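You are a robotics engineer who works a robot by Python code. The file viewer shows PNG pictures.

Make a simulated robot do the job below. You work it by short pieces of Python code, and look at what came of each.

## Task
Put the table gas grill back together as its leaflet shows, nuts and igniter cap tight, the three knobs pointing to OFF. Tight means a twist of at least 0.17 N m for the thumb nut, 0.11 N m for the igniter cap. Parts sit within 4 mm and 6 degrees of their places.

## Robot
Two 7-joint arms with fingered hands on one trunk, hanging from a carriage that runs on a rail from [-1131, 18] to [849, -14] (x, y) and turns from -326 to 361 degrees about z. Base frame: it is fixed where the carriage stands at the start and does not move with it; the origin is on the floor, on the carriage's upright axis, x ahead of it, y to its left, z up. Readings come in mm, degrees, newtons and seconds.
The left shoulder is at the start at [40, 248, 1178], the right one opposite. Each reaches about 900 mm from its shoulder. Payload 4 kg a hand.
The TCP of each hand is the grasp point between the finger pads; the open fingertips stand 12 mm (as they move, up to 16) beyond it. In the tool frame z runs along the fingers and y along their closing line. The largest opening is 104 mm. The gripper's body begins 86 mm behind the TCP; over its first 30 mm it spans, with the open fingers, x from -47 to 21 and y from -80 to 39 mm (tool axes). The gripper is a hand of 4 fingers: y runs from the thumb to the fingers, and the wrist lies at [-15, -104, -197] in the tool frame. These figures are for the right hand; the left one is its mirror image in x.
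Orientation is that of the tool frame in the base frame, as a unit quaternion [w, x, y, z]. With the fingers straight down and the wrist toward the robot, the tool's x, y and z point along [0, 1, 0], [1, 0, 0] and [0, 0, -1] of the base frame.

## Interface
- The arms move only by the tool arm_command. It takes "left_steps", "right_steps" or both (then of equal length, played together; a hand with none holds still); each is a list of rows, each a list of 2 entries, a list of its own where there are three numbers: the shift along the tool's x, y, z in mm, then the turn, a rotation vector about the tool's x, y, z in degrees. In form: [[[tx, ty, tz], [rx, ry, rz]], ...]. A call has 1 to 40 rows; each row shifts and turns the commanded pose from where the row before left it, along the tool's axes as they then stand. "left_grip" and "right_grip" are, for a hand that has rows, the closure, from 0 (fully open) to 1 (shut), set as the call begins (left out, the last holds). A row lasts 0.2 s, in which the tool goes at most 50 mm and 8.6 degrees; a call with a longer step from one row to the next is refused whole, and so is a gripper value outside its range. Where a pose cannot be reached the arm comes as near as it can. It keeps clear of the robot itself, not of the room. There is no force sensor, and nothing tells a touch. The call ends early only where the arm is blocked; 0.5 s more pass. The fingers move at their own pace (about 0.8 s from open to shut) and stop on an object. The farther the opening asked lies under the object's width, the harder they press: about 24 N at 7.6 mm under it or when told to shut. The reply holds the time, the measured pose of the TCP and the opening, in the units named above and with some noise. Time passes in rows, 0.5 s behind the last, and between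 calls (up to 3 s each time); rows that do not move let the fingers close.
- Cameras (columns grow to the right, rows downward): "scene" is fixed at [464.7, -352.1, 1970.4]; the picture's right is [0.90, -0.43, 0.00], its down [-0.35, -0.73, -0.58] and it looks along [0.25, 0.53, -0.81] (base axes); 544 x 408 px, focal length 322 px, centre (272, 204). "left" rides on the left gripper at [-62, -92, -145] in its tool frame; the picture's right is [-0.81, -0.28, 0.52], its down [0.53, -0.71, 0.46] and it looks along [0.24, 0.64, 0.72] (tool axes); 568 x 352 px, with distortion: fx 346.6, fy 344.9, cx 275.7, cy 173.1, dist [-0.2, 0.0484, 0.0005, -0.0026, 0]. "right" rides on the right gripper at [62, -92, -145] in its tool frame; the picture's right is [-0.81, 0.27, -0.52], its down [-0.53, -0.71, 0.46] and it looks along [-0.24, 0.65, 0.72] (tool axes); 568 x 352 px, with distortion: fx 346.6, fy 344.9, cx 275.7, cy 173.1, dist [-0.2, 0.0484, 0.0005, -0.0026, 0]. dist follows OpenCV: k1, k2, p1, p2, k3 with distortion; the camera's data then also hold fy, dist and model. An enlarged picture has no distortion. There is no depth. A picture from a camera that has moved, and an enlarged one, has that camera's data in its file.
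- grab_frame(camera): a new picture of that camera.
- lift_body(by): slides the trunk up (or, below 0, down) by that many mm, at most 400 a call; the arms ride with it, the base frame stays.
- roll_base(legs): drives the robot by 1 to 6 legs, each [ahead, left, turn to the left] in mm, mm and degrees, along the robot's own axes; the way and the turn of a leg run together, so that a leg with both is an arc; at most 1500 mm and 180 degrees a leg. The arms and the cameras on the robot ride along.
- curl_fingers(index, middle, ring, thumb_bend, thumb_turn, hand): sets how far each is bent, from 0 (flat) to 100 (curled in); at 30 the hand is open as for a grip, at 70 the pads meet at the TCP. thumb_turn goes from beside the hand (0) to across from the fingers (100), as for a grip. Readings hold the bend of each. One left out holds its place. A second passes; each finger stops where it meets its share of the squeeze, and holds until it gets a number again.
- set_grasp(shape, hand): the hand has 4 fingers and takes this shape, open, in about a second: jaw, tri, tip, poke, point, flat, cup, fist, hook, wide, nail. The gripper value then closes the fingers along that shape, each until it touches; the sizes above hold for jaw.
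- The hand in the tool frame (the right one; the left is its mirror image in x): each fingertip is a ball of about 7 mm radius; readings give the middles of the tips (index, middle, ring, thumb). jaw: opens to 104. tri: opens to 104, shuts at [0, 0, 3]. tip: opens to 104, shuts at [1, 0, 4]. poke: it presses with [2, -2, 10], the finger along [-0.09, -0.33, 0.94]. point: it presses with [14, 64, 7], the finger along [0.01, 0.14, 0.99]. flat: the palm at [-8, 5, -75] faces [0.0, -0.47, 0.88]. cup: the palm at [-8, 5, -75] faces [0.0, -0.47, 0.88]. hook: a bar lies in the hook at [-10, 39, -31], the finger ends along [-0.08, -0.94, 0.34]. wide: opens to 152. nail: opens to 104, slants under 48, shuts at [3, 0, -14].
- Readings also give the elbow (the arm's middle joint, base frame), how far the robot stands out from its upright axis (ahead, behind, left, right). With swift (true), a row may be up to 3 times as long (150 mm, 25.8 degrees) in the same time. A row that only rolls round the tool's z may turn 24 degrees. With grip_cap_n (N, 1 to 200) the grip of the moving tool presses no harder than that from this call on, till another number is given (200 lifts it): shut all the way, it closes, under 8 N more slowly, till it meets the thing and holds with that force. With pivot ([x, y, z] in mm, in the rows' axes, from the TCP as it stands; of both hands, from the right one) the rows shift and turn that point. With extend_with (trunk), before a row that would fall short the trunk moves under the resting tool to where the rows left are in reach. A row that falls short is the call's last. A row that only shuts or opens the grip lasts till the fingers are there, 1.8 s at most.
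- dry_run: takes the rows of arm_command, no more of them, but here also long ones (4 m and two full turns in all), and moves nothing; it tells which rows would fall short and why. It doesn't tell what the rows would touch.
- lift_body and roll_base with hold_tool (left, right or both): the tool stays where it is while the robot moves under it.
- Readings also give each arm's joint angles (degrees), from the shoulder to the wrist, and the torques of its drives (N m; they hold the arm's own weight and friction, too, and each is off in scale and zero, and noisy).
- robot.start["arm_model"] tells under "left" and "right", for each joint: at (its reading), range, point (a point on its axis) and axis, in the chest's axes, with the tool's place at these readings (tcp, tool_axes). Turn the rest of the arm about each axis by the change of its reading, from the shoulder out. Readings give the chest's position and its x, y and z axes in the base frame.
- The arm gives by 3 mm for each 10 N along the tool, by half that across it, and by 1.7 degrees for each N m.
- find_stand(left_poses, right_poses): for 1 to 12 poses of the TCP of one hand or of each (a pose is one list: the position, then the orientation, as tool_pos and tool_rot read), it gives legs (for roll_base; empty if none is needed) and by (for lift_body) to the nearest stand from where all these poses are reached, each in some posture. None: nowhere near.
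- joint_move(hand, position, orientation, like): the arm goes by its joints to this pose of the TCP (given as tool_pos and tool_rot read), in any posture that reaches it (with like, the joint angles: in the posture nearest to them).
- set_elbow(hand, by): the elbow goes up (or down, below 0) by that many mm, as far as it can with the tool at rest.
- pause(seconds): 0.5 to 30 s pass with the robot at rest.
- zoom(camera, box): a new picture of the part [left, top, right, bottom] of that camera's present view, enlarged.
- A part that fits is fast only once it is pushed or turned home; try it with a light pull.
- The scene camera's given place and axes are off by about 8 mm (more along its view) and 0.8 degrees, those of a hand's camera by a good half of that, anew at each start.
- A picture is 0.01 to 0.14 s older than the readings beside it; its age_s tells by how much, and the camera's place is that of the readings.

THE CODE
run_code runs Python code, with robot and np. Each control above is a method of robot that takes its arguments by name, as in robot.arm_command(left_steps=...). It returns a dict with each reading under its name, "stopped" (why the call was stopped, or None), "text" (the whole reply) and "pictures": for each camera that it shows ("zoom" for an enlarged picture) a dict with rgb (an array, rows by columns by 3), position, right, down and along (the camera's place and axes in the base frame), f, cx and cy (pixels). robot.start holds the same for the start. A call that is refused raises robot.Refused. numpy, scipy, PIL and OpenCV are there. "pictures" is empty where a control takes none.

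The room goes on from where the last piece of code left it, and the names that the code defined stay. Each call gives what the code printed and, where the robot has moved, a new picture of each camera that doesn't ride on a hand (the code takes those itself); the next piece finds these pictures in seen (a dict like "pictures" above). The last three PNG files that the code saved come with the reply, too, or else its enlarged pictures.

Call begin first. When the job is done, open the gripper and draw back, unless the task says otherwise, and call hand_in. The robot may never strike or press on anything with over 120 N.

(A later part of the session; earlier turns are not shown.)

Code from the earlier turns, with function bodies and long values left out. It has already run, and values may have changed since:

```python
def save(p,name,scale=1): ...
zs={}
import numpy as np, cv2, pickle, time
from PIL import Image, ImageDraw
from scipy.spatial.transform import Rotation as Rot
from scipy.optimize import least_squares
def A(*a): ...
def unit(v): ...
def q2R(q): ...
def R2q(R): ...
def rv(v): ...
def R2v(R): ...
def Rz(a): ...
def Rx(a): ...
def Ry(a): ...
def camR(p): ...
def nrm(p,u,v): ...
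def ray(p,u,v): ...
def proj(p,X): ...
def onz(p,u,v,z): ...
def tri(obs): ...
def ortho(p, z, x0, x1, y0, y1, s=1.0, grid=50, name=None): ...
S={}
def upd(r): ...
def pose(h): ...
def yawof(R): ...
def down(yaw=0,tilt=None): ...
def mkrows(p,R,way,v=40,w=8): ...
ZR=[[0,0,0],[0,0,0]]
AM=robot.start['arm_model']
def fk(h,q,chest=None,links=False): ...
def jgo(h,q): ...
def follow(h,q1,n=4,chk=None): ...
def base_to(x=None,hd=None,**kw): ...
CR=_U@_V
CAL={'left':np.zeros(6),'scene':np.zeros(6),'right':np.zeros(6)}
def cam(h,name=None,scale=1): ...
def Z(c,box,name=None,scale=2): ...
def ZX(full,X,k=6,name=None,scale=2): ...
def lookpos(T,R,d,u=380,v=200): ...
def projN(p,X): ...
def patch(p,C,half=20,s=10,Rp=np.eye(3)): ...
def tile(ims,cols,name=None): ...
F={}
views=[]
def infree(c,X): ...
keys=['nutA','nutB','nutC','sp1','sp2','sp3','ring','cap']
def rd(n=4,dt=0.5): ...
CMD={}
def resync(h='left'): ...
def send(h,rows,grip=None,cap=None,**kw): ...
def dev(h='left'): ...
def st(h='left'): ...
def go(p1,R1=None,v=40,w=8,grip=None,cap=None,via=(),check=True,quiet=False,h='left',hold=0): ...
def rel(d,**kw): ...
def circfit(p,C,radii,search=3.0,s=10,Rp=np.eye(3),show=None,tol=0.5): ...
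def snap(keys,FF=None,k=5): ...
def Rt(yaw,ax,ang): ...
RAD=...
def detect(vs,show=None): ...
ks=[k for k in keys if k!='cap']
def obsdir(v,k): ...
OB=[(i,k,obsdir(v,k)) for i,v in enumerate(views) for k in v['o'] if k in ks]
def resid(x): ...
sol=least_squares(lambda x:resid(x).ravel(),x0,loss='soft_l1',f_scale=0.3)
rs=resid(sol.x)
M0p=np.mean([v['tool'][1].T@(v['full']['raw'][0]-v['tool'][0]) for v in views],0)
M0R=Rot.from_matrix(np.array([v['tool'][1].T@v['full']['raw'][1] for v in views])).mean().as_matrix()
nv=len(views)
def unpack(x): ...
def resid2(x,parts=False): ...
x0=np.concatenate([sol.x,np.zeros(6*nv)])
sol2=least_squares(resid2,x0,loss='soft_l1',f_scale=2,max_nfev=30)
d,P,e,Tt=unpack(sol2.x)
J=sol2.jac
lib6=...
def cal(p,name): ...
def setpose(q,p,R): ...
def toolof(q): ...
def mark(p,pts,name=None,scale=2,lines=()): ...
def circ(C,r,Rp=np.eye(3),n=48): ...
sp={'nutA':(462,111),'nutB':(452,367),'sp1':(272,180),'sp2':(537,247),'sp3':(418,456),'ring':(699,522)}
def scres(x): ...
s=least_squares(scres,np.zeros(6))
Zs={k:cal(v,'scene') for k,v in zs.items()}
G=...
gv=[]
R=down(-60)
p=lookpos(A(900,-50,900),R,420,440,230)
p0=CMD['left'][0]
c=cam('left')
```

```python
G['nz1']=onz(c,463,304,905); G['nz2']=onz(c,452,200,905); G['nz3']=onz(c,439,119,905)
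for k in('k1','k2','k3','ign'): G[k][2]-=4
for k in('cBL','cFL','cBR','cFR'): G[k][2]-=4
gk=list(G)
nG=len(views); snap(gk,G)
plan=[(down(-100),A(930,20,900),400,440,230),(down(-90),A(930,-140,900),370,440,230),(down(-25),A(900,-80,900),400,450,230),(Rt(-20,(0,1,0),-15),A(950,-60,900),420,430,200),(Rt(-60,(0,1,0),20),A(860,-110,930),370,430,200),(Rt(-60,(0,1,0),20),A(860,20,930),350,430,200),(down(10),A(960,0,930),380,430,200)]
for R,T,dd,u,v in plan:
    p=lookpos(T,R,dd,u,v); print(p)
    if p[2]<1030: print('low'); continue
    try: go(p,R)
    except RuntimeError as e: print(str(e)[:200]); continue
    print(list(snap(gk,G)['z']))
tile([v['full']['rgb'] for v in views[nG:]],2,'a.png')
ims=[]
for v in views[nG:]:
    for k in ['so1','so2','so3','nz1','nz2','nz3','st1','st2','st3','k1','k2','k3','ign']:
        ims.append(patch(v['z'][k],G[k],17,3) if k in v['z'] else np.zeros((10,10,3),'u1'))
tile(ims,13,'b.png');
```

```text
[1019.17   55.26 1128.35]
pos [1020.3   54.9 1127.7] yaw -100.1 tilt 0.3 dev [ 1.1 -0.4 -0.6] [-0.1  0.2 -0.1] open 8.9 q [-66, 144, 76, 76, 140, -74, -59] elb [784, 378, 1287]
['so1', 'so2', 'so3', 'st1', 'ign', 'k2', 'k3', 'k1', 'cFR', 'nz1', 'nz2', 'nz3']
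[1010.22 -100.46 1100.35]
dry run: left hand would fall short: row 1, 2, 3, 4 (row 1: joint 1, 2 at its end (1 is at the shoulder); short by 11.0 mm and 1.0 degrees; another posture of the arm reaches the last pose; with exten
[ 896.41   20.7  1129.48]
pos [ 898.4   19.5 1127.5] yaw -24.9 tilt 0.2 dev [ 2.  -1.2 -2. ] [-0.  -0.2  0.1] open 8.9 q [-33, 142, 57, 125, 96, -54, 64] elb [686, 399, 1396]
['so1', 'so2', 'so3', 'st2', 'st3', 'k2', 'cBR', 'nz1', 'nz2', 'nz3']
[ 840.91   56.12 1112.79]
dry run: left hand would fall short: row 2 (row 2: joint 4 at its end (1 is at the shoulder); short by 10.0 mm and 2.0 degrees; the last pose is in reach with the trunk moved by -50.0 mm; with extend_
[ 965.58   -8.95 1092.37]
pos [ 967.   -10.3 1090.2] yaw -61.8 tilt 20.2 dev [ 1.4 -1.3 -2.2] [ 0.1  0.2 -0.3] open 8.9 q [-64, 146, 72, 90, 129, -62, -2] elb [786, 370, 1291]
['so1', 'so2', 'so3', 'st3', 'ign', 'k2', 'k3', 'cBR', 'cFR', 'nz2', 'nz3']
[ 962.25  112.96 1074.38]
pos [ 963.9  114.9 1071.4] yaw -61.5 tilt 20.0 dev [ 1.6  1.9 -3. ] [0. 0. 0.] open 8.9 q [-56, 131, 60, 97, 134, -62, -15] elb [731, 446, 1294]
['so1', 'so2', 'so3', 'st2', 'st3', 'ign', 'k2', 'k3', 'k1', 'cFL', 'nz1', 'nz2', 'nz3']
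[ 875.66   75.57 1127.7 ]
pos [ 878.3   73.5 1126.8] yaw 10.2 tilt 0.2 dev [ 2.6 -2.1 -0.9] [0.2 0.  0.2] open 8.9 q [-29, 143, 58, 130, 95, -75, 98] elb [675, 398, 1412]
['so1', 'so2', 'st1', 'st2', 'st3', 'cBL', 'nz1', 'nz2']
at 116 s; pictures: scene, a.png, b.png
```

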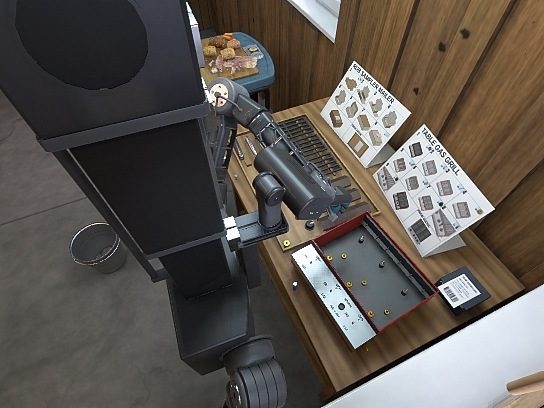

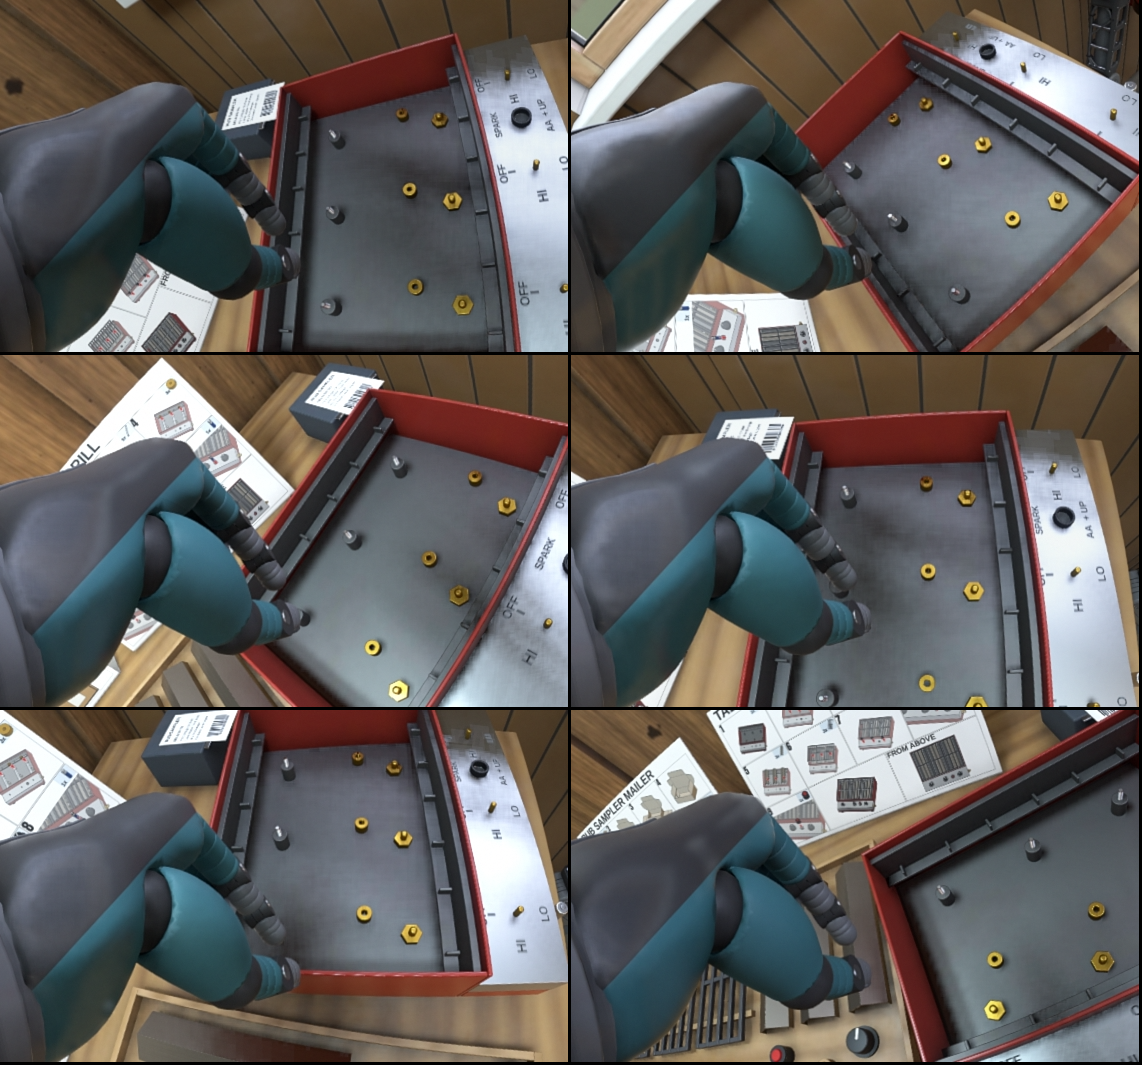

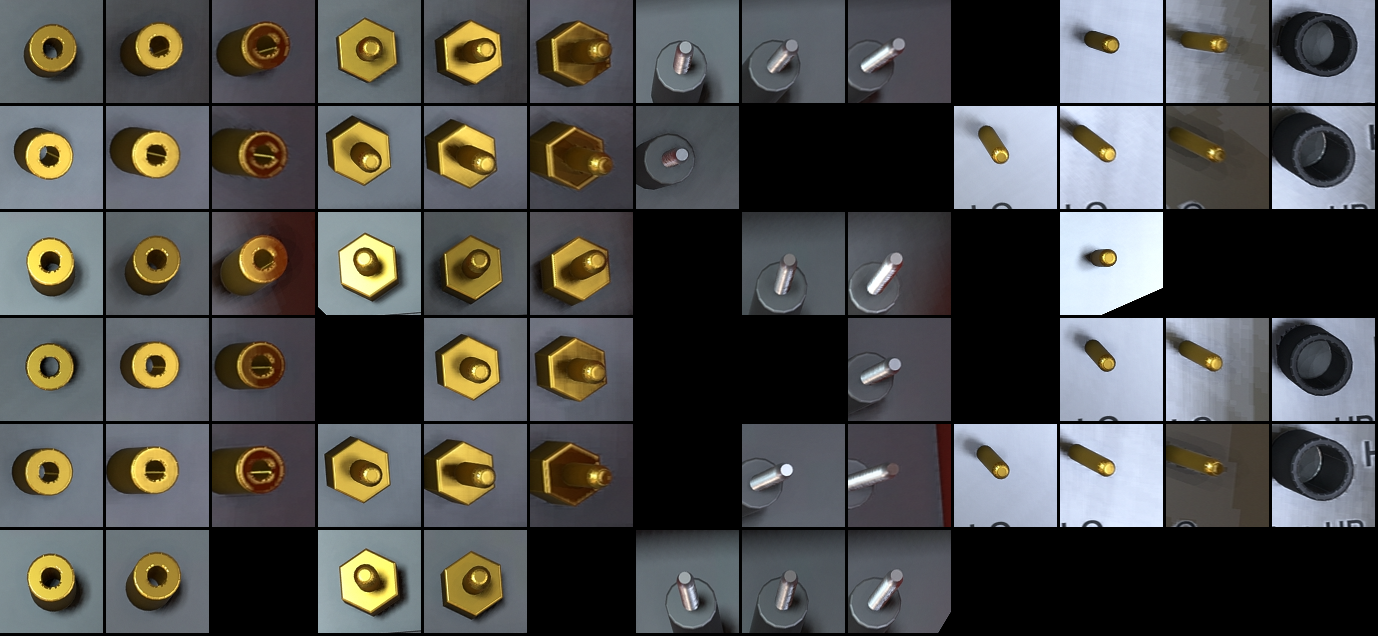

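```python
RG={'so':[3.6,8.0],'st':[2.3],'nz':[2.3],'k':[2.2],'ig':[8.0,10.0]}
def rk(k): return RG[k[:2]] if k[:2] in RG else RG.get(k[0])
def detectG(vs,keys,GG,rk,show=None,search=2.5):
    for v in vs:
        v['o']={}
        for k,z in v['z'].items():
            if k not in keys: continue
            r=circfit(z,GG[k],rk(k),show=show,s=10,search=search)
            if r is not None: v['o'][k]=(proj(z,r[0]),r[1],r[2])
fk_=['so1','so2','so3','nz1','nz2','nz3','st1','st2','st3','k1','k2','k3','ign']
G['nz2'][1]-=4; G['nz3'][1]-=8; G['nz2'][2]+=2; G['nz3'][2]+=2;  G['nz3'][1]+=1; G['nz2'][1]+=1
sh=[]; detectG(views[nG:],fk_,G,rk,sh,3.0)
for k in fk_:
    ob=[(v['z'][k],*v['o'][k][0]) for v in views[nG:] if k in v['o']]
    X,e=tri(ob); print(k,X,e,np.median([v['o'][k][1] for v in views[nG:] if k in v['o']],0))
tile([cv2.resize(i,(128,128),interpolation=cv2.INTER_AREA) for i in sh],10,'a.png')
tile([v['z']['ign']['rgb'] for v in views[nG:] if 'ign' in v['z']],2,'b.png')
c=cam('left'); 
tile([Z('left',b)['rgb'] for b in ([150,0,290,87],[270,0,410,87],[190,55,330,142],[320,20,440,95])],2,'c.png');
```

```text
so1 [919.03  20.58 904.66] [0.9, 0.68, 0.2, 0.27, 0.47, 0.41] [3.5  7.74]
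so2 [928.01 -94.91 905.21] [0.76, 0.64, 0.18, 0.37, 0.6, 0.53] [3.56 7.78]
so3 [ 936.81 -210.37  905.5 ] [0.82, 0.62, 0.27, 0.51, 0.74] [3.5  7.85]
nz1 [869.48  37.54 910.81] [0.99, 0.27, 0.66, 0.38, 0.18] [2.27]
nz2 [878.52 -78.36 910.41] [0.84, 0.37, 0.29, 0.26, 0.45, 0.29] [2.22]
nz3 [ 887.52 -194.24  910.5 ] [1.22, 0.28, 0.19, 0.66, 0.66] [2.35]
st1 [1013.16   48.93  929.5 ] [0.53, 0.66, 0.15] [1.99]
st2 [1022.04  -67.09  926.02] [2.38, 1.96, 1.56, 1.99] [2.11]
st3 [1031.62 -182.57  928.89] [0.83, 0.13, 0.5, 0.41, 0.18] [2.01]
k1 [784.69  33.98 967.58] [0.06, 0.06] [2.31]
k2 [790.25 -85.12 960.86] [1.68, 1.04, 0.41, 0.5, 0.66] [2.33]
k3 [ 799.83 -199.44  962.21] [0.75, 0.33, 0.51, 0.63] [2.19]
ign [ 795.33 -142.58  957.48] [0.79, 0.65, 0.33, 0.58] [ 8.25 10.16]
at 116 s; pictures: a.png, b.png, c.png
```

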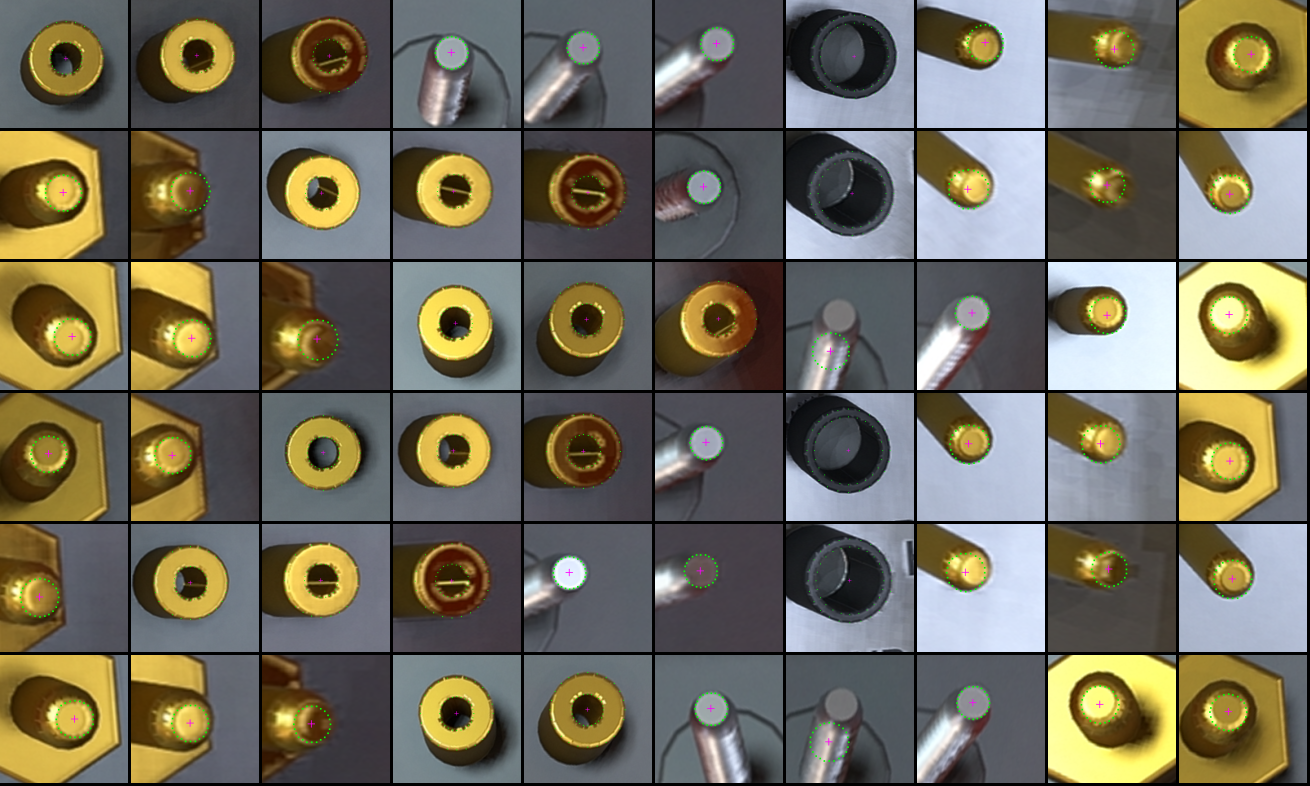

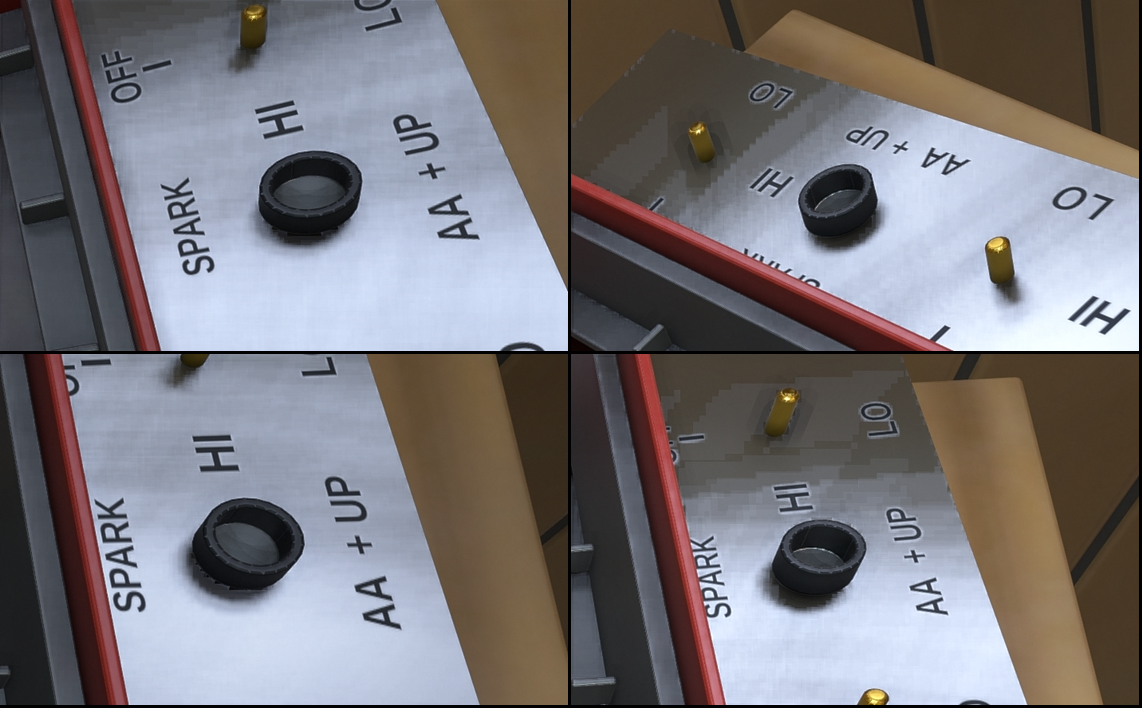

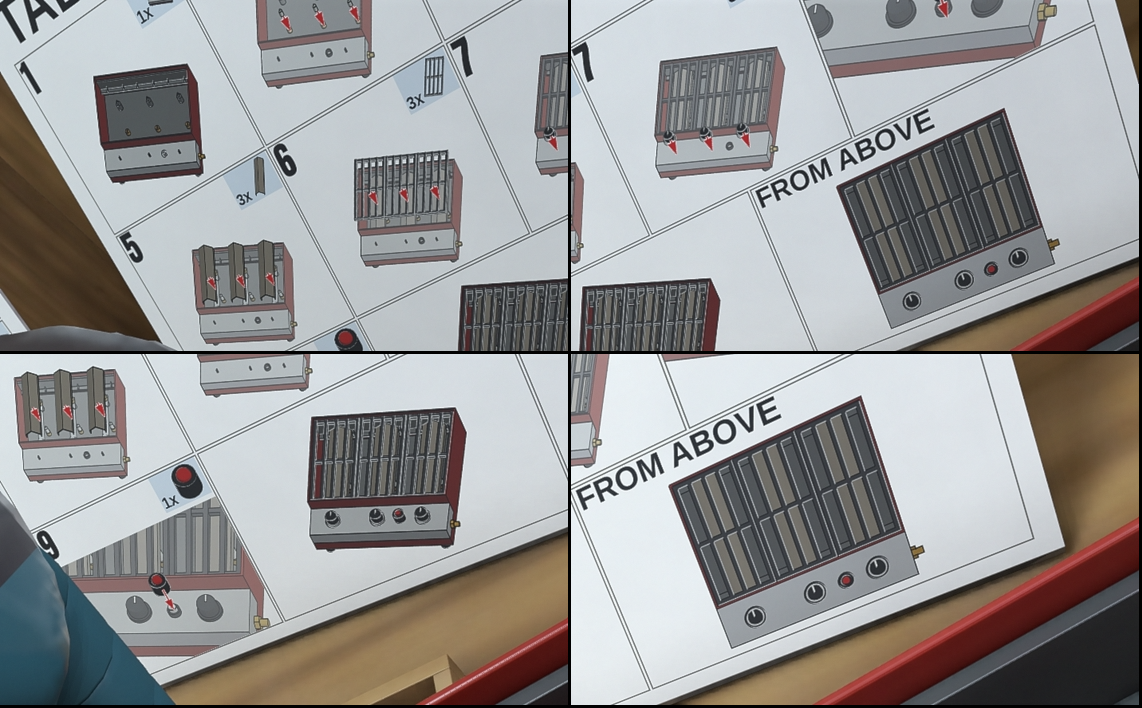

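```python
lib7 = r'''
def gw(x,y=None,z=None):
    v=A(x) if y is None else A(x,y,z)
    return v@Rz(GP[2]).T+A(GP[0],GP[1],0)
def wg(X): return (A(X)-A(GP[0],GP[1],0))@Rz(GP[2])
def adjust(v,dp,dr):
    for z in [v['full']]+list(v['z'].values()):
        if 'base' not in z: z['base']=(z['position'].copy(),camR(z))
        setpose(z,z['base'][0]+dp,rv(dr)@z['base'][1])
'''
open('lib.py','a').write(lib7); exec(lib7)
GP=A(878.5,-78.4,4.45)
def model(x):
    pit,sox,soy,soz,nzz,stx,stz,kx,kz,igy,igz=x
    m={}
    for i in (1,2,3):
        y=(2-i)*pit
        m['so%d'%i]=A(sox,y+soy,soz); m['nz%d'%i]=A(0,y,nzz); m['st%d'%i]=A(stx,y,stz); m['k%d'%i]=A(kx,y,kz)
    m['ign']=A(kx,igy,igz); return m
m0=A(116,48,-20,905,910.5,144,929,-88,962,-58,957.5)
G.update({k:gw(v) for k,v in model(m0).items()})
RG.update(st=[2.0],so=[3.5,7.8],ig=[8.2,10.2],k=[2.3])
# scene zooms
cs=cam('scene'); sv={'full':cs,'z':{}}
for k in fk_: sv['z'][k]=ZX(cs,G[k],6)
for k in ks: sv['z'][k]=Zs['t2']
del sv['z']['nutC']; sv['z']['nutC']=ZX(cs,F['nutC'],6)
sh=[]; detectG(views[nG:],fk_,G,rk,None,1.2)
AllP={**G,**F}
detectG([sv],fk_+ks,AllP,lambda k:RAD[k] if k in RAD else rk(k),sh,2.5)
tile([cv2.resize(i,(128,128),interpolation=cv2.INTER_AREA) for i in sh],10,'a.png')
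VV=views[nG:]
wt={'so':0.08,'st':0.12,'nz':0.3,'k1':0.3,'k2':0.3,'k3':0.3,'ig':0.25}
def gres(x,verbose=False):
    global GP
    GP=x[:3]; m={k:gw(v) for k,v in model(x[3:14]).items()}; out=[]
    for i,v in enumerate(VV):
        e=x[20+6*i:26+6*i]; out+=[e[:3]/0.4,e[3:]/0.05]
        for k,o in v['o'].items():
            z=v['z'][k]; u=rv(e[3:])@ray(z,*o[0])[1]; c=m[k]-z['position']-e[:3]; r=c-u*(c@u); out.append(r/wt[k[:2]])
            if verbose: print(i,k,np.linalg.norm(r).round(2),end='; ')
    dsc=x[14:20]; out+=[dsc[:3]/8,dsc[3:]/0.8]
    for k,o in sv['o'].items():
        z=sv['z'][k]; p,R=z['raw']; u=unit(R@rv(dsc[3:])@nrm(z,*o[0])); c=(m[k] if k in m else F[k])-p-R@dsc[:3]; r=c-u*(c@u); out.append(r/(wt.get(k[:2],0.2)*2))
        if verbose: print('sc',k,np.linalg.norm(r).round(2),end='; ')
    return np.concatenate(out)
x0=np.concatenate([GP,m0,CAL['scene'],np.zeros(6*len(VV))])
s=least_squares(gres,x0,loss='cauchy',f_scale=2); gres(s.x,True); print(); print(s.x[:3],s.x[3:14],s.x[14:20]); print(s.x[20:].reshape(-1,6))
GP=s.x[:3].copy(); GM=model(s.x[3:14]); G.update({k:gw(v) for k,v in GM.items()}); CAL['scene']=s.x[14:20].copy()
for i,v in enumerate(VV): adjust(v,s.x[20+6*i:23+6*i],s.x[23+6*i:26+6*i])
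Zs={k:cal(v,'scene') for k,v in zs.items()}
```

```text
0 so1 0.09; 0 so2 0.08; 0 so3 0.03; 0 st1 0.07; 0 st2 0.04; 0 st3 0.11; 0 ign 0.1; 0 k2 0.44; 0 k3 0.67; 0 nz1 0.06; 0 nz2 0.26; 0 nz3 0.24; 1 so1 0.04; 1 so2 0.06; 1 so3 0.09; 1 st1 0.04; 1 ign 0.05; 1 k2 0.22; 1 k3 0.34; 1 k1 0.26; 1 nz1 0.62; 1 nz2 0.51; 1 nz3 0.59; 2 so1 0.05; 2 so2 0.21; 2 so3 0.08; 2 st2 0.08; 2 st3 0.06; 2 k2 0.47; 2 nz1 0.29; 2 nz2 0.29; 2 nz3 0.28; 3 so1 0.07; 3 so2 0.1; 3 so3 0.08; 3 st3 0.08; 3 ign 0.01; 3 k2 0.37; 3 k3 0.62; 3 nz2 0.39; 3 nz3 0.07; 4 so1 0.05; 4 so2 0.05; 4 so3 0.13; 4 st2 0.04; 4 st3 0.04; 4 ign 0.25; 4 k2 0.75; 4 k3 0.17; 4 k1 0.23; 4 nz1 0.51; 4 nz2 0.38; 4 nz3 0.34; 5 so1 0.05; 5 so2 0.17; 5 st1 0.09; 5 st2 0.05; 5 st3 0.11; 5 nz1 0.41; 5 nz2 0.12; sc so1 0.02; sc so2 0.02; sc so3 0.04; sc nz1 0.24; sc nz2 0.4; sc nz3 0.5; sc st1 0.1; sc st2 0.02; sc st3 0.04; sc k1 0.34; sc k2 0.31; sc k3 0.31; sc ign 0.37; sc nutA 0.25; sc nutB 0.05; sc sp1 0.07; sc sp2 0.18; sc sp3 0.1; sc ring 0.34; sc nutC 0.33; 
[878.55 -77.63   4.47] [115.99  48.02 -21.04 904.94 911.43 144.19 929.33 -87.87 961.81 -58.14 957.53] [-3.37 -2.9   1.93 -0.26 -0.37  0.11]
[[ 0.05  0.58 -0.17  0.04  0.03 -0.01]
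 [ 0.27 -0.58 -0.27  0.04 -0.01  0.04]
 [ 0.25  0.21 -0.13  0.01 -0.02 -0.02]
 [ 0.05  0.09  0.41 -0.01 -0.    0.04]
 [-0.2  -0.33  0.14  0.   -0.01  0.  ]
 [-0.3   0.3   0.2   0.03  0.01 -0.02]]
at 116 s; pictures: a.png
```

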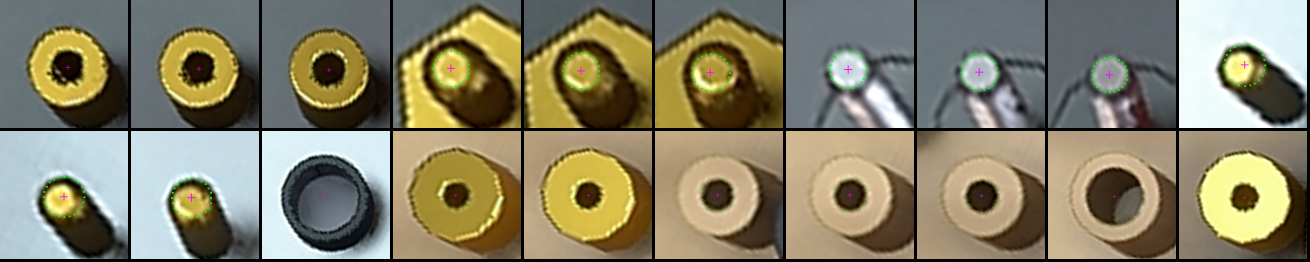

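```python
def px(p,u,v,s=2): return (p,(u+0.5)/s-0.5,(v+0.5)/s-0.5)
cur=snap(['so1','so2','st1','st2','st3'],G)
def pnp(v,GG=None,rk_=None,search=1.5,verbose=True,show=None):
    GG=GG or G; rk_=rk_ or rk
    detectG([v],list(v['z']),GG,rk_,show,search)
    ob=[(k,ray(v['z'][k],*o[0])) for k,o in v['o'].items()]
    def f(e):
        out=[e[:3]/0.45,e[3:]/0.05]
        for k,(o,u) in ob:
            u=rv(e[3:])@u; c=GG[k]-o-e[:3]; out.append((c-u*(c@u))/wt.get(k[:2],0.15))
        return np.concatenate(out)
    s=least_squares(f,np.zeros(6),loss='cauchy',f_scale=2.5)
    if verbose: print('pnp',s.x,{k:round(float(np.linalg.norm(f(s.x)[6+3*i:9+3*i])*wt.get(k[:2],0.15)),2) for i,(k,_) in enumerate(ob)})
    for z in [v['full']]+list(v['z'].values()): setpose(z,z['position']+s.x[:3],rv(s.x[3:])@camR(z))
    return s.x
pnp(cur)
def ZV(v,X,k=6,name=None,scale=2):
    z=ZX(v['full'],X,k,name,scale)
    p0,R0=v['full']['raw']; dR=camR(v['full'])@R0.T
    setpose(z,v['full']['position'].copy(),dR@z['raw'][1]); return z
zb=ZV(cur,gw(180,130,960),4,'a.png')
save(VV[1]['z']['k1'],'b.png',2); save(VV[0]['z']['cFR'],'c.png',2)
```

```text
pnp [-0.33  0.35  0.18  0.02  0.01 -0.02] {'so1': 0.04, 'so2': 0.16, 'st1': 0.11, 'st2': 0.06, 'st3': 0.12}
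at 116 s; pictures: a.png, b.png, c.png
```

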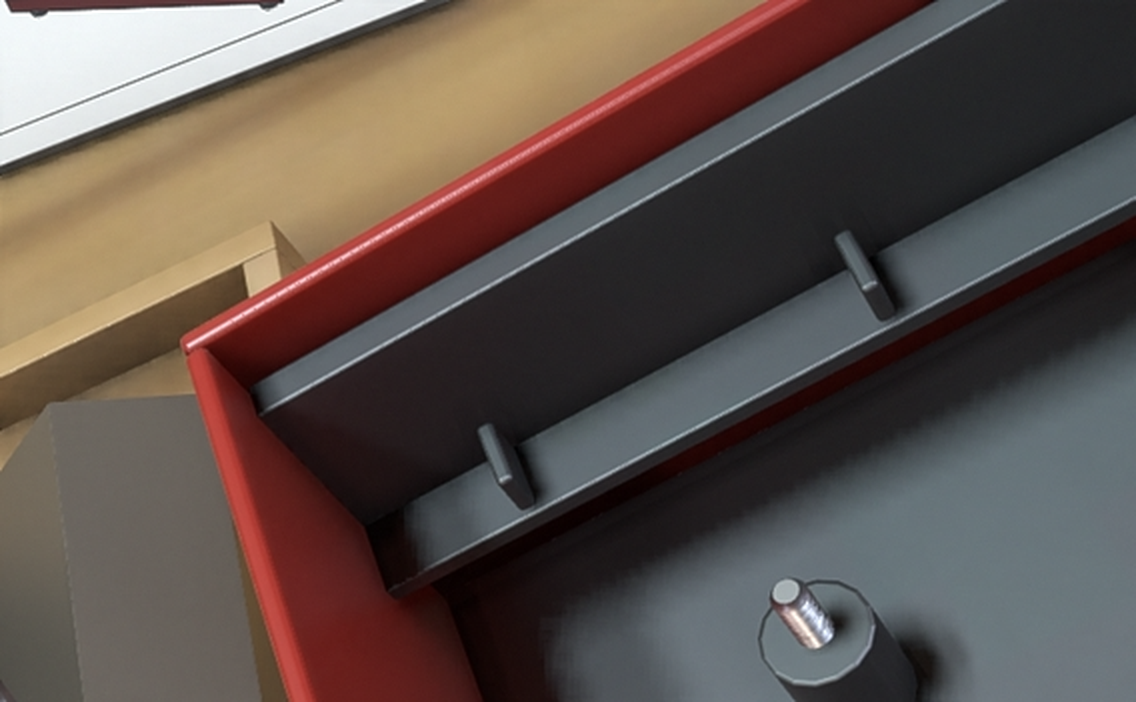

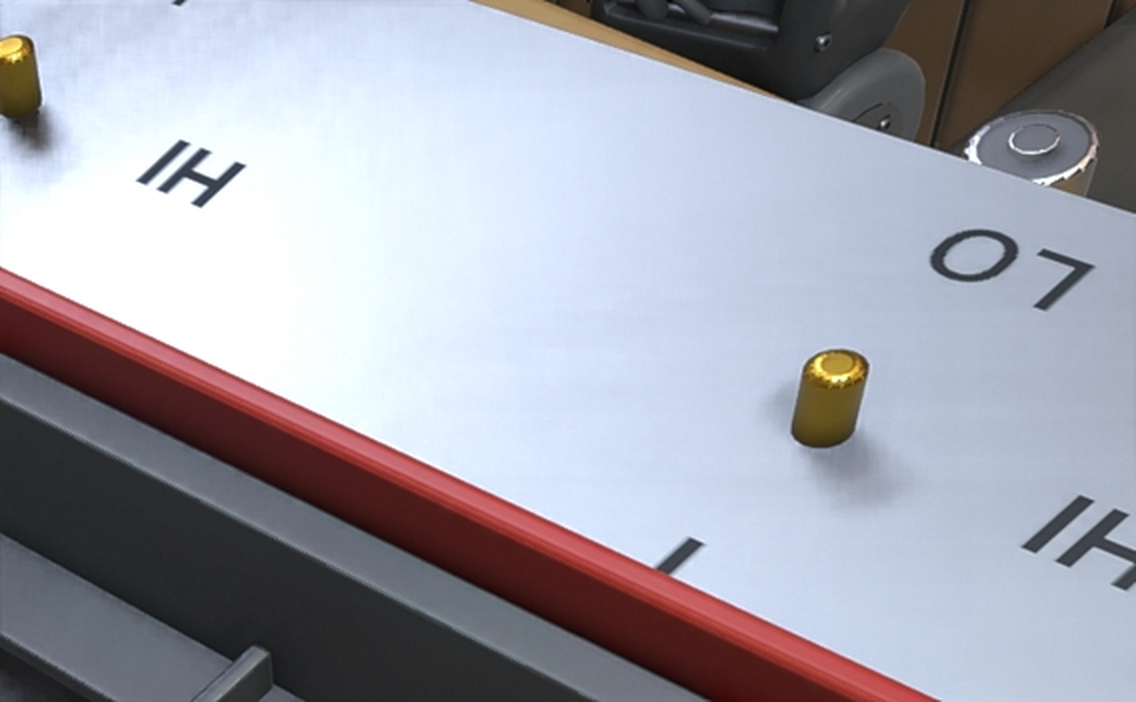

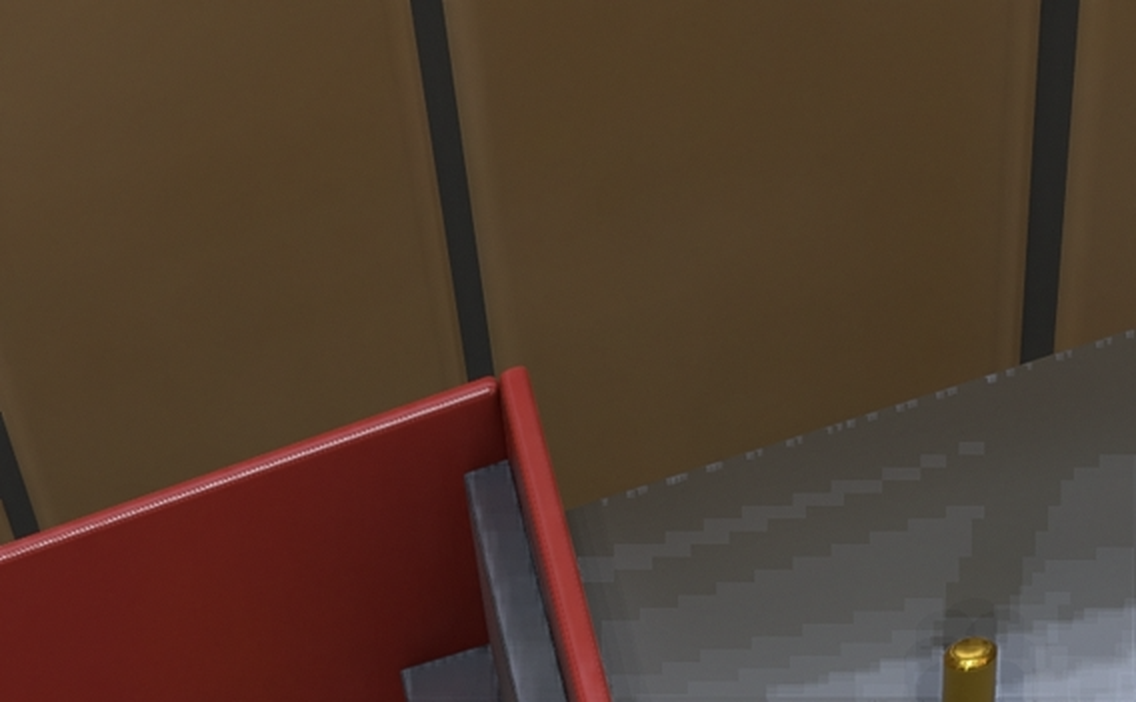

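```python
g1=Zs['g1']; g2=Zs['g2']
for nm,a,b in [('rim in',(690,47),(203,349)),('up ledge front',(667,81),(260,414)),('up ledge back',(682,71),(251,386)),('low ledge front',(606,165),(391,591)),('low back',(641,147),(367,525)),('tab1 top front',(670,205),(506,478)),('tab1 top back',(696,190),(485,425)),('tab2 tf',(798,355),(871,285)),('tab2 tb',(826,340),(842,232))]:
    X,e=tri([px(g1,*a),px(zb,*b)]); print(nm,wg(X),e)
def onaxis(p,u,v,xy):
    o,d=ray(p,u,v); t=((A(xy)[:2]-o[:2])@d[:2])/(d[:2]@d[:2]); X=o+t*d; return X[2],np.linalg.norm(X[:2]-A(xy)[:2])
print('post top',onaxis(*px(zb,817,633),G['st1']))
print('panel',onaxis(*px(VV[1]['z']['k1'],824,428),G['k1']), 'stem top',onaxis(*px(VV[1]['z']['k1'],836,364),G['k1']))
lib8=r'''
LIM={h:A(AM[h]['range']) for h in AM}
def chest_of(x,hd,z): return (A(x,-0.01616*x,z),Rz(hd))
def ik(h,p,R,q0,chest=None,wreg=3.0):
    lo,hi=LIM[h][:,0],LIM[h][:,1]
    def f(q):
        pp,RR=fk(h,q,chest); m=np.minimum(q-lo,hi-q)
        return np.concatenate([pp-p,5*R2v(RR@R.T),wreg*0.02*np.maximum(0,35-m),0.002*(q-q0)])
    s=least_squares(f,np.clip(q0,lo+1,hi-1),bounds=(lo,hi),max_nfev=40)
    return s.x,float(np.linalg.norm(f(s.x)[:6])),float(np.min(np.minimum(s.x-lo,hi-s.x)))
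'''
open('lib.py','a').write(lib8); exec(lib8)
seed=A(90,30,-70,80,-90,70,-90)
t=time.time()
for stand in [(450,-5,1178),(450,-25,1178),(450,-25,1300),(520,-25,1300),(450,-50,1300)]:
    ch=chest_of(*stand); print('stand',stand)
    for nm,X in [('so1',gw(48,95,925)),('st1',gw(144,116,925)),('st3',gw(144,-116,925)),('k1',gw(-88,116,965)),('k3',gw(-88,-116,965))]:
        out=[]
        for yaw in (-120,-90,-45,0,45,90):
            best=None
            for sd in (A(70,30,-50,80,-90,70,-90),A(60,30,-40,80,80,-70,60)):
                r_=ik('left',X,down(yaw),sd,ch)
                if r_[1]<2 and (best is None or r_[2]>best[2]): best=r_
            out.append('%d:%s'%(yaw,'--' if best is None else '%d%s'%(best[2],'+' if best[0][5]>0 else '-')))
        print('  ',nm,out)
print(time.time()-t)
```

```text
rim in [198.68 174.72 979.07] [0.42, 0.42]
up ledge front [191.74 173.01 967.27] [0.28, 0.28]
up ledge back [197.98 173.3  967.27] [0.03, 0.03]
low ledge front [179.08 173.5  927.48] [0.11, 0.11]
low back [193.22 173.49 927.54] [0.34, 0.34]
tab1 top front [179.6  146.81 939.6 ] [0.21, 0.21]
tab1 top back [188.74 146.22 942.23] [0.08, 0.08]
tab2 tf [177.84  84.76 941.58] [0.1, 0.1]
tab2 tb [188.87  84.7  941.74] [0.18, 0.18]
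post top (np.float64(914.8467093818588), np.float64(0.012419776155153696))
panel (np.float64(949.1465639979947), np.float64(0.14763985582404937)) stem top (np.float64(962.0498551413775), np.float64(0.050292195145147864))
stand (450, -5, 1178)
   so1 ['-120:34-', '-90:34-', '-45:20+', '0:19+', '45:25-', '90:18+']
   st1 ['-120:34-', '-90:35-', '-45:37-', '0:33+', '45:26+', '90:16-']
   st3 ['-120:8-', '-90:27-', '-45:31-', '0:21-', '45:0-', '90:--']
   k1 ['-120:17-', '-90:6-', '-45:--', '0:--', '45:11+', '90:24+']
   k3 ['-120:32-', '-90:34-', '-45:29+', '0:14-', '45:0-', '90:--']
stand (450, -25, 1178)
   so1 ['-120:27-', '-90:16-', '-45:3+', '0:2+', '45:15+', '90:16+']
   st1 ['-120:34-', '-90:34-', '-45:19+', '0:15+', '45:18+', '90:13+']
   st3 ['-120:34-', '-90:44-', '-45:39-', '0:34+', '45:21+', '90:6-']
   k1 ['-120:0-', '-90:--', '-45:--', '0:--', '45:--', '90:10+']
   k3 ['-120:29-', '-90:19+', '-45:15+', '0:25+', '45:17+', '90:14+']
stand (450, -25, 1300)
   so1 ['-120:34-', '-90:24-', '-45:12+', '0:11+', '45:18+', '90:19+']
   st1 ['-120:36-', '-90:42-', '-45:26+', '0:23-', '45:23+', '90:18+']
   st3 ['-120:38-', '-90:52-', '-45:51-', '0:32+', '45:24+', '90:11+']
   k1 ['-120:6-', '-90:--', '-45:--', '0:--', '45:4+', '90:16+']
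   k3 ['-120:34-', '-90:24+', '-45:20+', '0:24-', '45:16+', '90:15+']
stand (520, -25, 1300)
   so1 ['-120:21-', '-90:12-', '-45:2+', '0:3+', '45:14+', '90:20+']
   st1 ['-120:38-', '-90:27-', '-45:14+', '0:12-', '45:18+', '90:18+']
   st3 ['-120:42-', '-90:50-', '-45:39-', '0:31-', '45:22+', '90:13+']
   k1 ['-120:--', '-90:--', '-45:--', '0:--', '45:0+', '90:10+']
   k3 ['-120:25-', '-90:17+', '-45:16+', '0:18+', '45:10+', '90:12+']
stand (450, -50, 1300)
   so1 ['-120:18-', '-90:10-', '-45:--', '0:--', '45:4+', '90:13+']
   st1 ['-120:33-', '-90:26-', '-45:12+', '0:7-', '45:14+', '90:13+']
   st3 ['-120:50-', '-90:39-', '-45:28-', '0:26-', '45:20+', '90:17+']
   k1 ['-120:--', '-90:--', '-45:--', '0:--', '45:--', '90:--']
   k3 ['-120:13-', '-90:5+', '-45:2+', '0:13+', '45:20+', '90:22+']
29.37471580505371
at 116 s; pictures: none, as the robot has not moved
```

```python
lib9=r'''
_AX={h:np.array([unit(a) for a in AM[h]['axis']]) for h in AM}; _PT={h:A(AM[h]['point']) for h in AM}; _AT={h:A(AM[h]['at']) for h in AM}
def _rod(a,t):
    K=np.array([[0,-a[2],a[1]],[a[2],0,-a[0]],[-a[1],a[0],0]]); return np.eye(3)+np.sin(t)*K+(1-np.cos(t))*(K@K)
def fkj(h,q,chest):
    R=chest[1].copy(); t=chest[0].copy(); P=np.zeros((7,3)); W=np.zeros((7,3)); dq=np.radians(q-_AT[h])
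    for i in range(7):
        c=_PT[h][i]; P[i]=R@c+t; W[i]=R@_AX[h][i]; R=R@_rod(_AX[h][i],dq[i]); t=P[i]-R@c
    p=R@A(AM[h]['tcp'])+t
    return p,R@A(AM[h]['tool_axes']).T,np.vstack([np.cross(W,p-P).T,W.T*200]),P
def ik(h,p,R,q0,chest=None,n=40):
    chest=chest or (A(S['chest position']),A(S['chest axes']).T)
    lo,hi=LIM[h][:,0],LIM[h][:,1]; q=A(q0).copy()
    for it in range(n):
        pp,RR,J,_=fkj(h,q,chest); E=R@RR.T; w=cv2.Rodrigues(E)[0].ravel()
        e=np.concatenate([p-pp,200*w]); Ji=J.T@np.linalg.inv(J@J.T+25*np.eye(6))
        g=np.exp(-(q-lo)/15)-np.exp(-(hi-q)/15)
        dq=np.degrees(Ji@e)+((np.eye(7)-Ji@J)@g*40 if it<n-4 else 0)
        m=np.abs(dq).max()
        q=np.clip(q+dq*min(1,20/m),lo,hi)
    return q,float(np.linalg.norm(e)),float(np.min(np.minimum(q-lo,hi-q)))
'''
open('lib.py','a').write(lib9); exec(lib9)
t=time.time()
fam={'A':A(-20,75,50,100,100,-85,-30),'B':A(70,30,-50,80,80,-70,30)}
for stand in [(350,0,1178),(350,-10,1178),(350,-10,1300),(380,-20,1300),(350,-10,1400)]:
    ch=chest_of(*stand); print('stand',stand)
    for nm,X in [('so1',gw(48,95,925)),('so3',gw(48,-137,925)),('st1',gw(144,116,925)),('st3',gw(144,-116,925)),('k1',gw(-88,116,965)),('k3',gw(-88,-116,965))]:
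        out=[]
        for yaw in (-120,-85,-45,0,45,95):
            s_='%d:'%yaw
            for f_,sd in fam.items():
                r_=ik('left',X,down(yaw),sd,ch)
                s_+=(' --' if r_[1]>2 else ' %2d'%r_[2])
            out.append(s_)
        print('  ',nm,out)
print(time.time()-t)
```

```text
stand (350, 0, 1178)
   so1 ['-120: -- 32', '-85: -- 49', '-45: -- 45', '0: -- 37', '45: -- 24', '95: -- 11']
   so3 ['-120: -- --', '-85: -- 11', '-45: -- 18', '0: --  7', '45: -- --', '95: -- --']
   st1 ['-120: -- --', '-85: -- 40', '-45: -- 49', '0: -- 43', '45: -- 26', '95: -- --']
   st3 ['-120: -- --', '-85: -- --', '-45: --  5', '0: -- --', '45: -- --', '95: -- --']
   k1 ['-120: -- 39', '-85:  4 28', '-45:  3 16', '0: -- 15', '45: -- 24', '95: --  3']
   k3 ['-120: -- 20', '-85: -- 28', '-45: -- 27', '0: -- 14', '45: -- --', '95: -- --']
stand (350, -10, 1178)
   so1 ['-120: -- 35', '-85:  0 49', '-45:  4 35', '0: -- 32', '45: -- 22', '95: -- 11']
   so3 ['-120: -- 11', '-85: -- 30', '-45: -- 33', '0: -- 22', '45: --  2', '95: -- --']
   st1 ['-120: -- 24', '-85: -- 44', '-45:  1 55', '0: -- 40', '45: -- 25', '95: -- 10']
   st3 ['-120: -- --', '-85: -- --', '-45: -- 28', '0: -- 20', '45: -- --', '95: -- --']
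   k1 ['-120:  7 32', '-85: 16 19', '-45:  7  7', '0:  2  7', '45: -- 20', '95: --  0']
<string>:20: RuntimeWarning: divide by zero encountered in scalar divide
   k3 ['-120: -- 35', '-85: -- 41', '-45: -- 39', '0: -- 24', '45: --  8', '95: -- --']
stand (350, -10, 1300)
   so1 ['-120: -- 39', '-85: -- 57', '-45: -- 42', '0: -- 38', '45: -- 22', '95: --  9']
   so3 ['-120: -- --', '-85: -- 26', '-45: -- 30', '0: -- 20', '45: -- --', '95: -- --']
   st1 ['-120: -- 16', '-85: -- 51', '-45: -- 61', '0: -- 47', '45: -- 27', '95: -- 14']
   st3 ['-120: -- --', '-85: -- --', '-45: -- 23', '0: -- 14', '45: -- --', '95: -- --']
   k1 ['-120: -- 37', '-85:  3 24', '-45:  3 13', '0: -- 12', '45: -- 16', '95: -- --']
   k3 ['-120: -- 33', '-85: -- 40', '-45: -- 38', '0: -- 24', '45: --  8', '95: -- --']
stand (380, -20, 1300)
   so1 ['-120: -- 44', '-85: -- 40', '-45: 27 27', '0: -- 25', '45: -- 18', '95: -- --']
   so3 ['-120: -- 36', '-85: -- 45', '-45: -- 46', '0: -- 32', '45: -- 18', '95: -- --']
   st1 ['-120: -- 36', '-85: -- 56', '-45:  0 45', '0: -- 40', '45: -- 23', '95: -- 13']
   st3 ['-120: -- --', '-85: -- 40', '-45: -- 45', '0: -- 37', '45: -- 16', '95: -- --']
   k1 ['-120: 22 22', '-85: 10 10', '-45:  1  1', '0:  1  1', '45:  8  8', '95: -- --']
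   k3 ['-120: -- 49', '-85: -- 37', '-45: -- 31', '0: -- 24', '45: -- 16', '95: -- --']
stand (350, -10, 1400)
   so1 ['-120: -- 42', '-85: -- 57', '-45: -- 54', '0: -- 46', '45: -- 23', '95: -- 14']
   so3 ['-120: -- --', '-85: -- 15', '-45: -- 24', '0: -- 13', '45: -- --', '95: -- --']
   st1 ['-120: -- --', '-85: -- 39', '-45: -- 55', '0: -- 52', '45: -- 32', '95: -- --']
   st3 ['-120: -- --', '-85: -- --', '-45: -- --', '0: -- --', '45: -- --', '95: -- --']
   k1 ['-120: 46 46', '-85: 33 33', '-45: 23 23', '0: 23 23', '45: 13 13', '95: -- --']
   k3 ['-120: -- 29', '-85: -- 37', '-45: -- 36', '0: -- 24', '45: --  7', '95: -- --']
6.898459196090698
at 116 s; pictures: none, as the robot has not moved
```

```python
lib10=r'''
def stand(x=None,hd=None,z=None,**kw):
    bx,by,h0=S['robot x, y, heading']; x1=bx if x is None else x; h1=h0 if hd is None else hd
    for xx,hh in((x1,h1),(x1,h0)):
        e=Rz(hh)@A(-45,-256,0)+A(xx,0,0); hand=Rz(hh)@A(95,-167,0)+A(xx,0,0)
        assert e[0]>245 and e[0]<600 and hand[0]<625,('right arm too near',e,hand)
    if z is not None and z>S['chest position'][2]+3: upd(robot.lift_body(by=float(z-S['chest position'][2]),**kw))
    if x is not None or hd is not None: base_to(x,hd,**kw)
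    if z is not None and z<S['chest position'][2]-3: upd(robot.lift_body(by=float(z-S['chest position'][2]),**kw))
    upd(robot.pause(seconds=0.5)); resync2(); st()
def resync2():
    c=cam('left'); CMD['left']=toolof(c)
def jmove(p,R,seed):
    q,e,m=ik('left',A(p),R,seed); print('ik',q.round(),round(e,1),round(m))
    r=upd(robot.joint_move(hand='left',position=[float(x) for x in p],orientation=R2q(R),like=[float(x) for x in q]))
    CMD['left']=(A(p),R)
    if r.get('stopped'): resync()
    st(); return r
'''
open('lib.py','a').write(lib10); exec(lib10)
stand(370,-15,1290); print(S['right_elbow'],S['right_tool_pos'])
SB=A(70,30,-50,80,80,-70,30)
try: jmove(A(880,150,1200),down(-20),SB)
except robot.Refused as e: print(e)
```

```text
base [369.7, -5.5, -14.6] [371.7, -4.7, 1288.8]
pos [ 807.7    4.1 1238.4] yaw 0.5 tilt 0.2 dev [ 0.3 -0.1  0.5] [0. 0. 0.] open 8.9 q [-30, 142, 59, 130, 95, -75, 98] elb [661, 361, 1516]
[263.3, -242.1, 971.6] [420.3, -191.4, 421.8]
ik [ 82.  78. -62. 132.  75. -82.  48.] 0.0 12
pos [ 879.2  150.4 1199.6] yaw -20.0 tilt 0.3 dev [-0.8  0.4 -0.4] [0.1 0.2 0. ] open 8.9 q [78, 78, -57, 132, 75, -82, 47] elb [642, 503, 1286]
at 125 s; pictures: scene
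```

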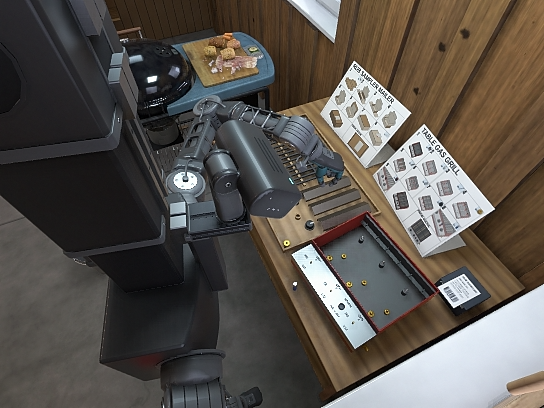

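```python
def grip(g,cap=None,n=1):
    r=send('left',[ZR]*n,grip=g,cap=cap); print('open',S['left_opening'],'tips',S['left_fingertips'],'bend',S['left_bend']); return r
def shape(s):
    upd(robot.set_grasp(shape=s,hand='left'))
def gridpatch(p,C,Rp,half=100,s=2.5,step=20):
    im=Image.fromarray(patch(p,C,half,s,Rp)); d=ImageDraw.Draw(im); n=im.width//2
    for a in range(-int(half//step)*step,int(half)+1,step):
        for b in range(-int(half//step)*step,int(half)+1,step):
            u,v=n-b*s,n-a*s; d.line([u-2,v,u+2,v],fill=(255,255,0)); d.line([u,v-2,u,v+2],fill=(255,255,0))
    d.ellipse([n-3,n-3,n+3,n+3],outline=(255,0,0))
    return np.asarray(im)
R=down(-58)@Ry(-35)
print(R[:,0],R[:,2])
if R[2,0]>0: R=down(-58)@Ry(35)
go(A(930,-20,1120),R)
ims=[]
for sh_,g in [('tip',0.87),('tip',0.72),('tri',0.76),('tri',0.4),('jaw',0.42),('nail',0.76)]:
    shape(sh_); grip(g); p,R=pose('left'); cs=cam('scene'); C=p+R@A(0,0,-60); z=ZX(cs,C,4.5)
    ims.append(gridpatch(z,C,np.array([-R[:,2],-R[:,1],R[:,0]]).T,90,2.3))
tile(ims,3,'a.png');
```

```text
[ 0.69  0.43 -0.57] [-0.49 -0.3  -0.82]
pos [ 929.4  -18.6 1119.5] yaw -58.1 tilt 35.2 dev [-0.6  1.4 -0.5] [-0.1  0.2 -0.1] open 8.9 q [65, 48, -59, 91, 109, -67, 2] elb [740, 388, 1204]
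open 13.5 tips [[0.2, 14.3, 4.2], [8.0, -4.1, -46.9], [25.0, -7.0, -55.3], [0.2, -15.3, 3.0]] bend [65.0, 93.0, 95.0, 65.0, 100.0]
open 31.2 tips [[0.3, 20.7, 4.1], [8.0, -4.1, -46.9], [25.0, -7.0, -55.3], [0.3, -22.1, 1.9]] bend [59.0, 93.0, 95.0, 58.0, 100.0]
open 24.5 tips [[-8.5, 17.1, 3.1], [9.2, 17.8, 2.5], [25.0, -7.1, -56.1], [0.0, -17.8, 2.4]] bend [62.0, 62.0, 96.0, 61.0, 100.0]
open 59.1 tips [[-8.0, 37.4, 3.6], [8.5, 37.5, 3.8], [25.5, -7.3, -55.5], [-0.2, -36.7, 2.7]] bend [47.0, 46.0, 95.0, 47.0, 100.0]
open 58.8 tips [[-5.1, 37.7, 3.6], [11.6, 38.4, 3.8], [26.8, 38.2, 1.4], [-0.4, -36.0, 3.3]] bend [46.0, 47.0, 46.0, 49.0, 100.0]
open 24.7 tips [[-3.9, 17.4, -13.7], [8.6, -3.3, -48.0], [23.9, -6.6, -55.7], [-1.7, -19.6, -15.6]] bend [72.0, 93.0, 95.0, 50.0, 100.0]
at 143 s; pictures: scene, a.png
```

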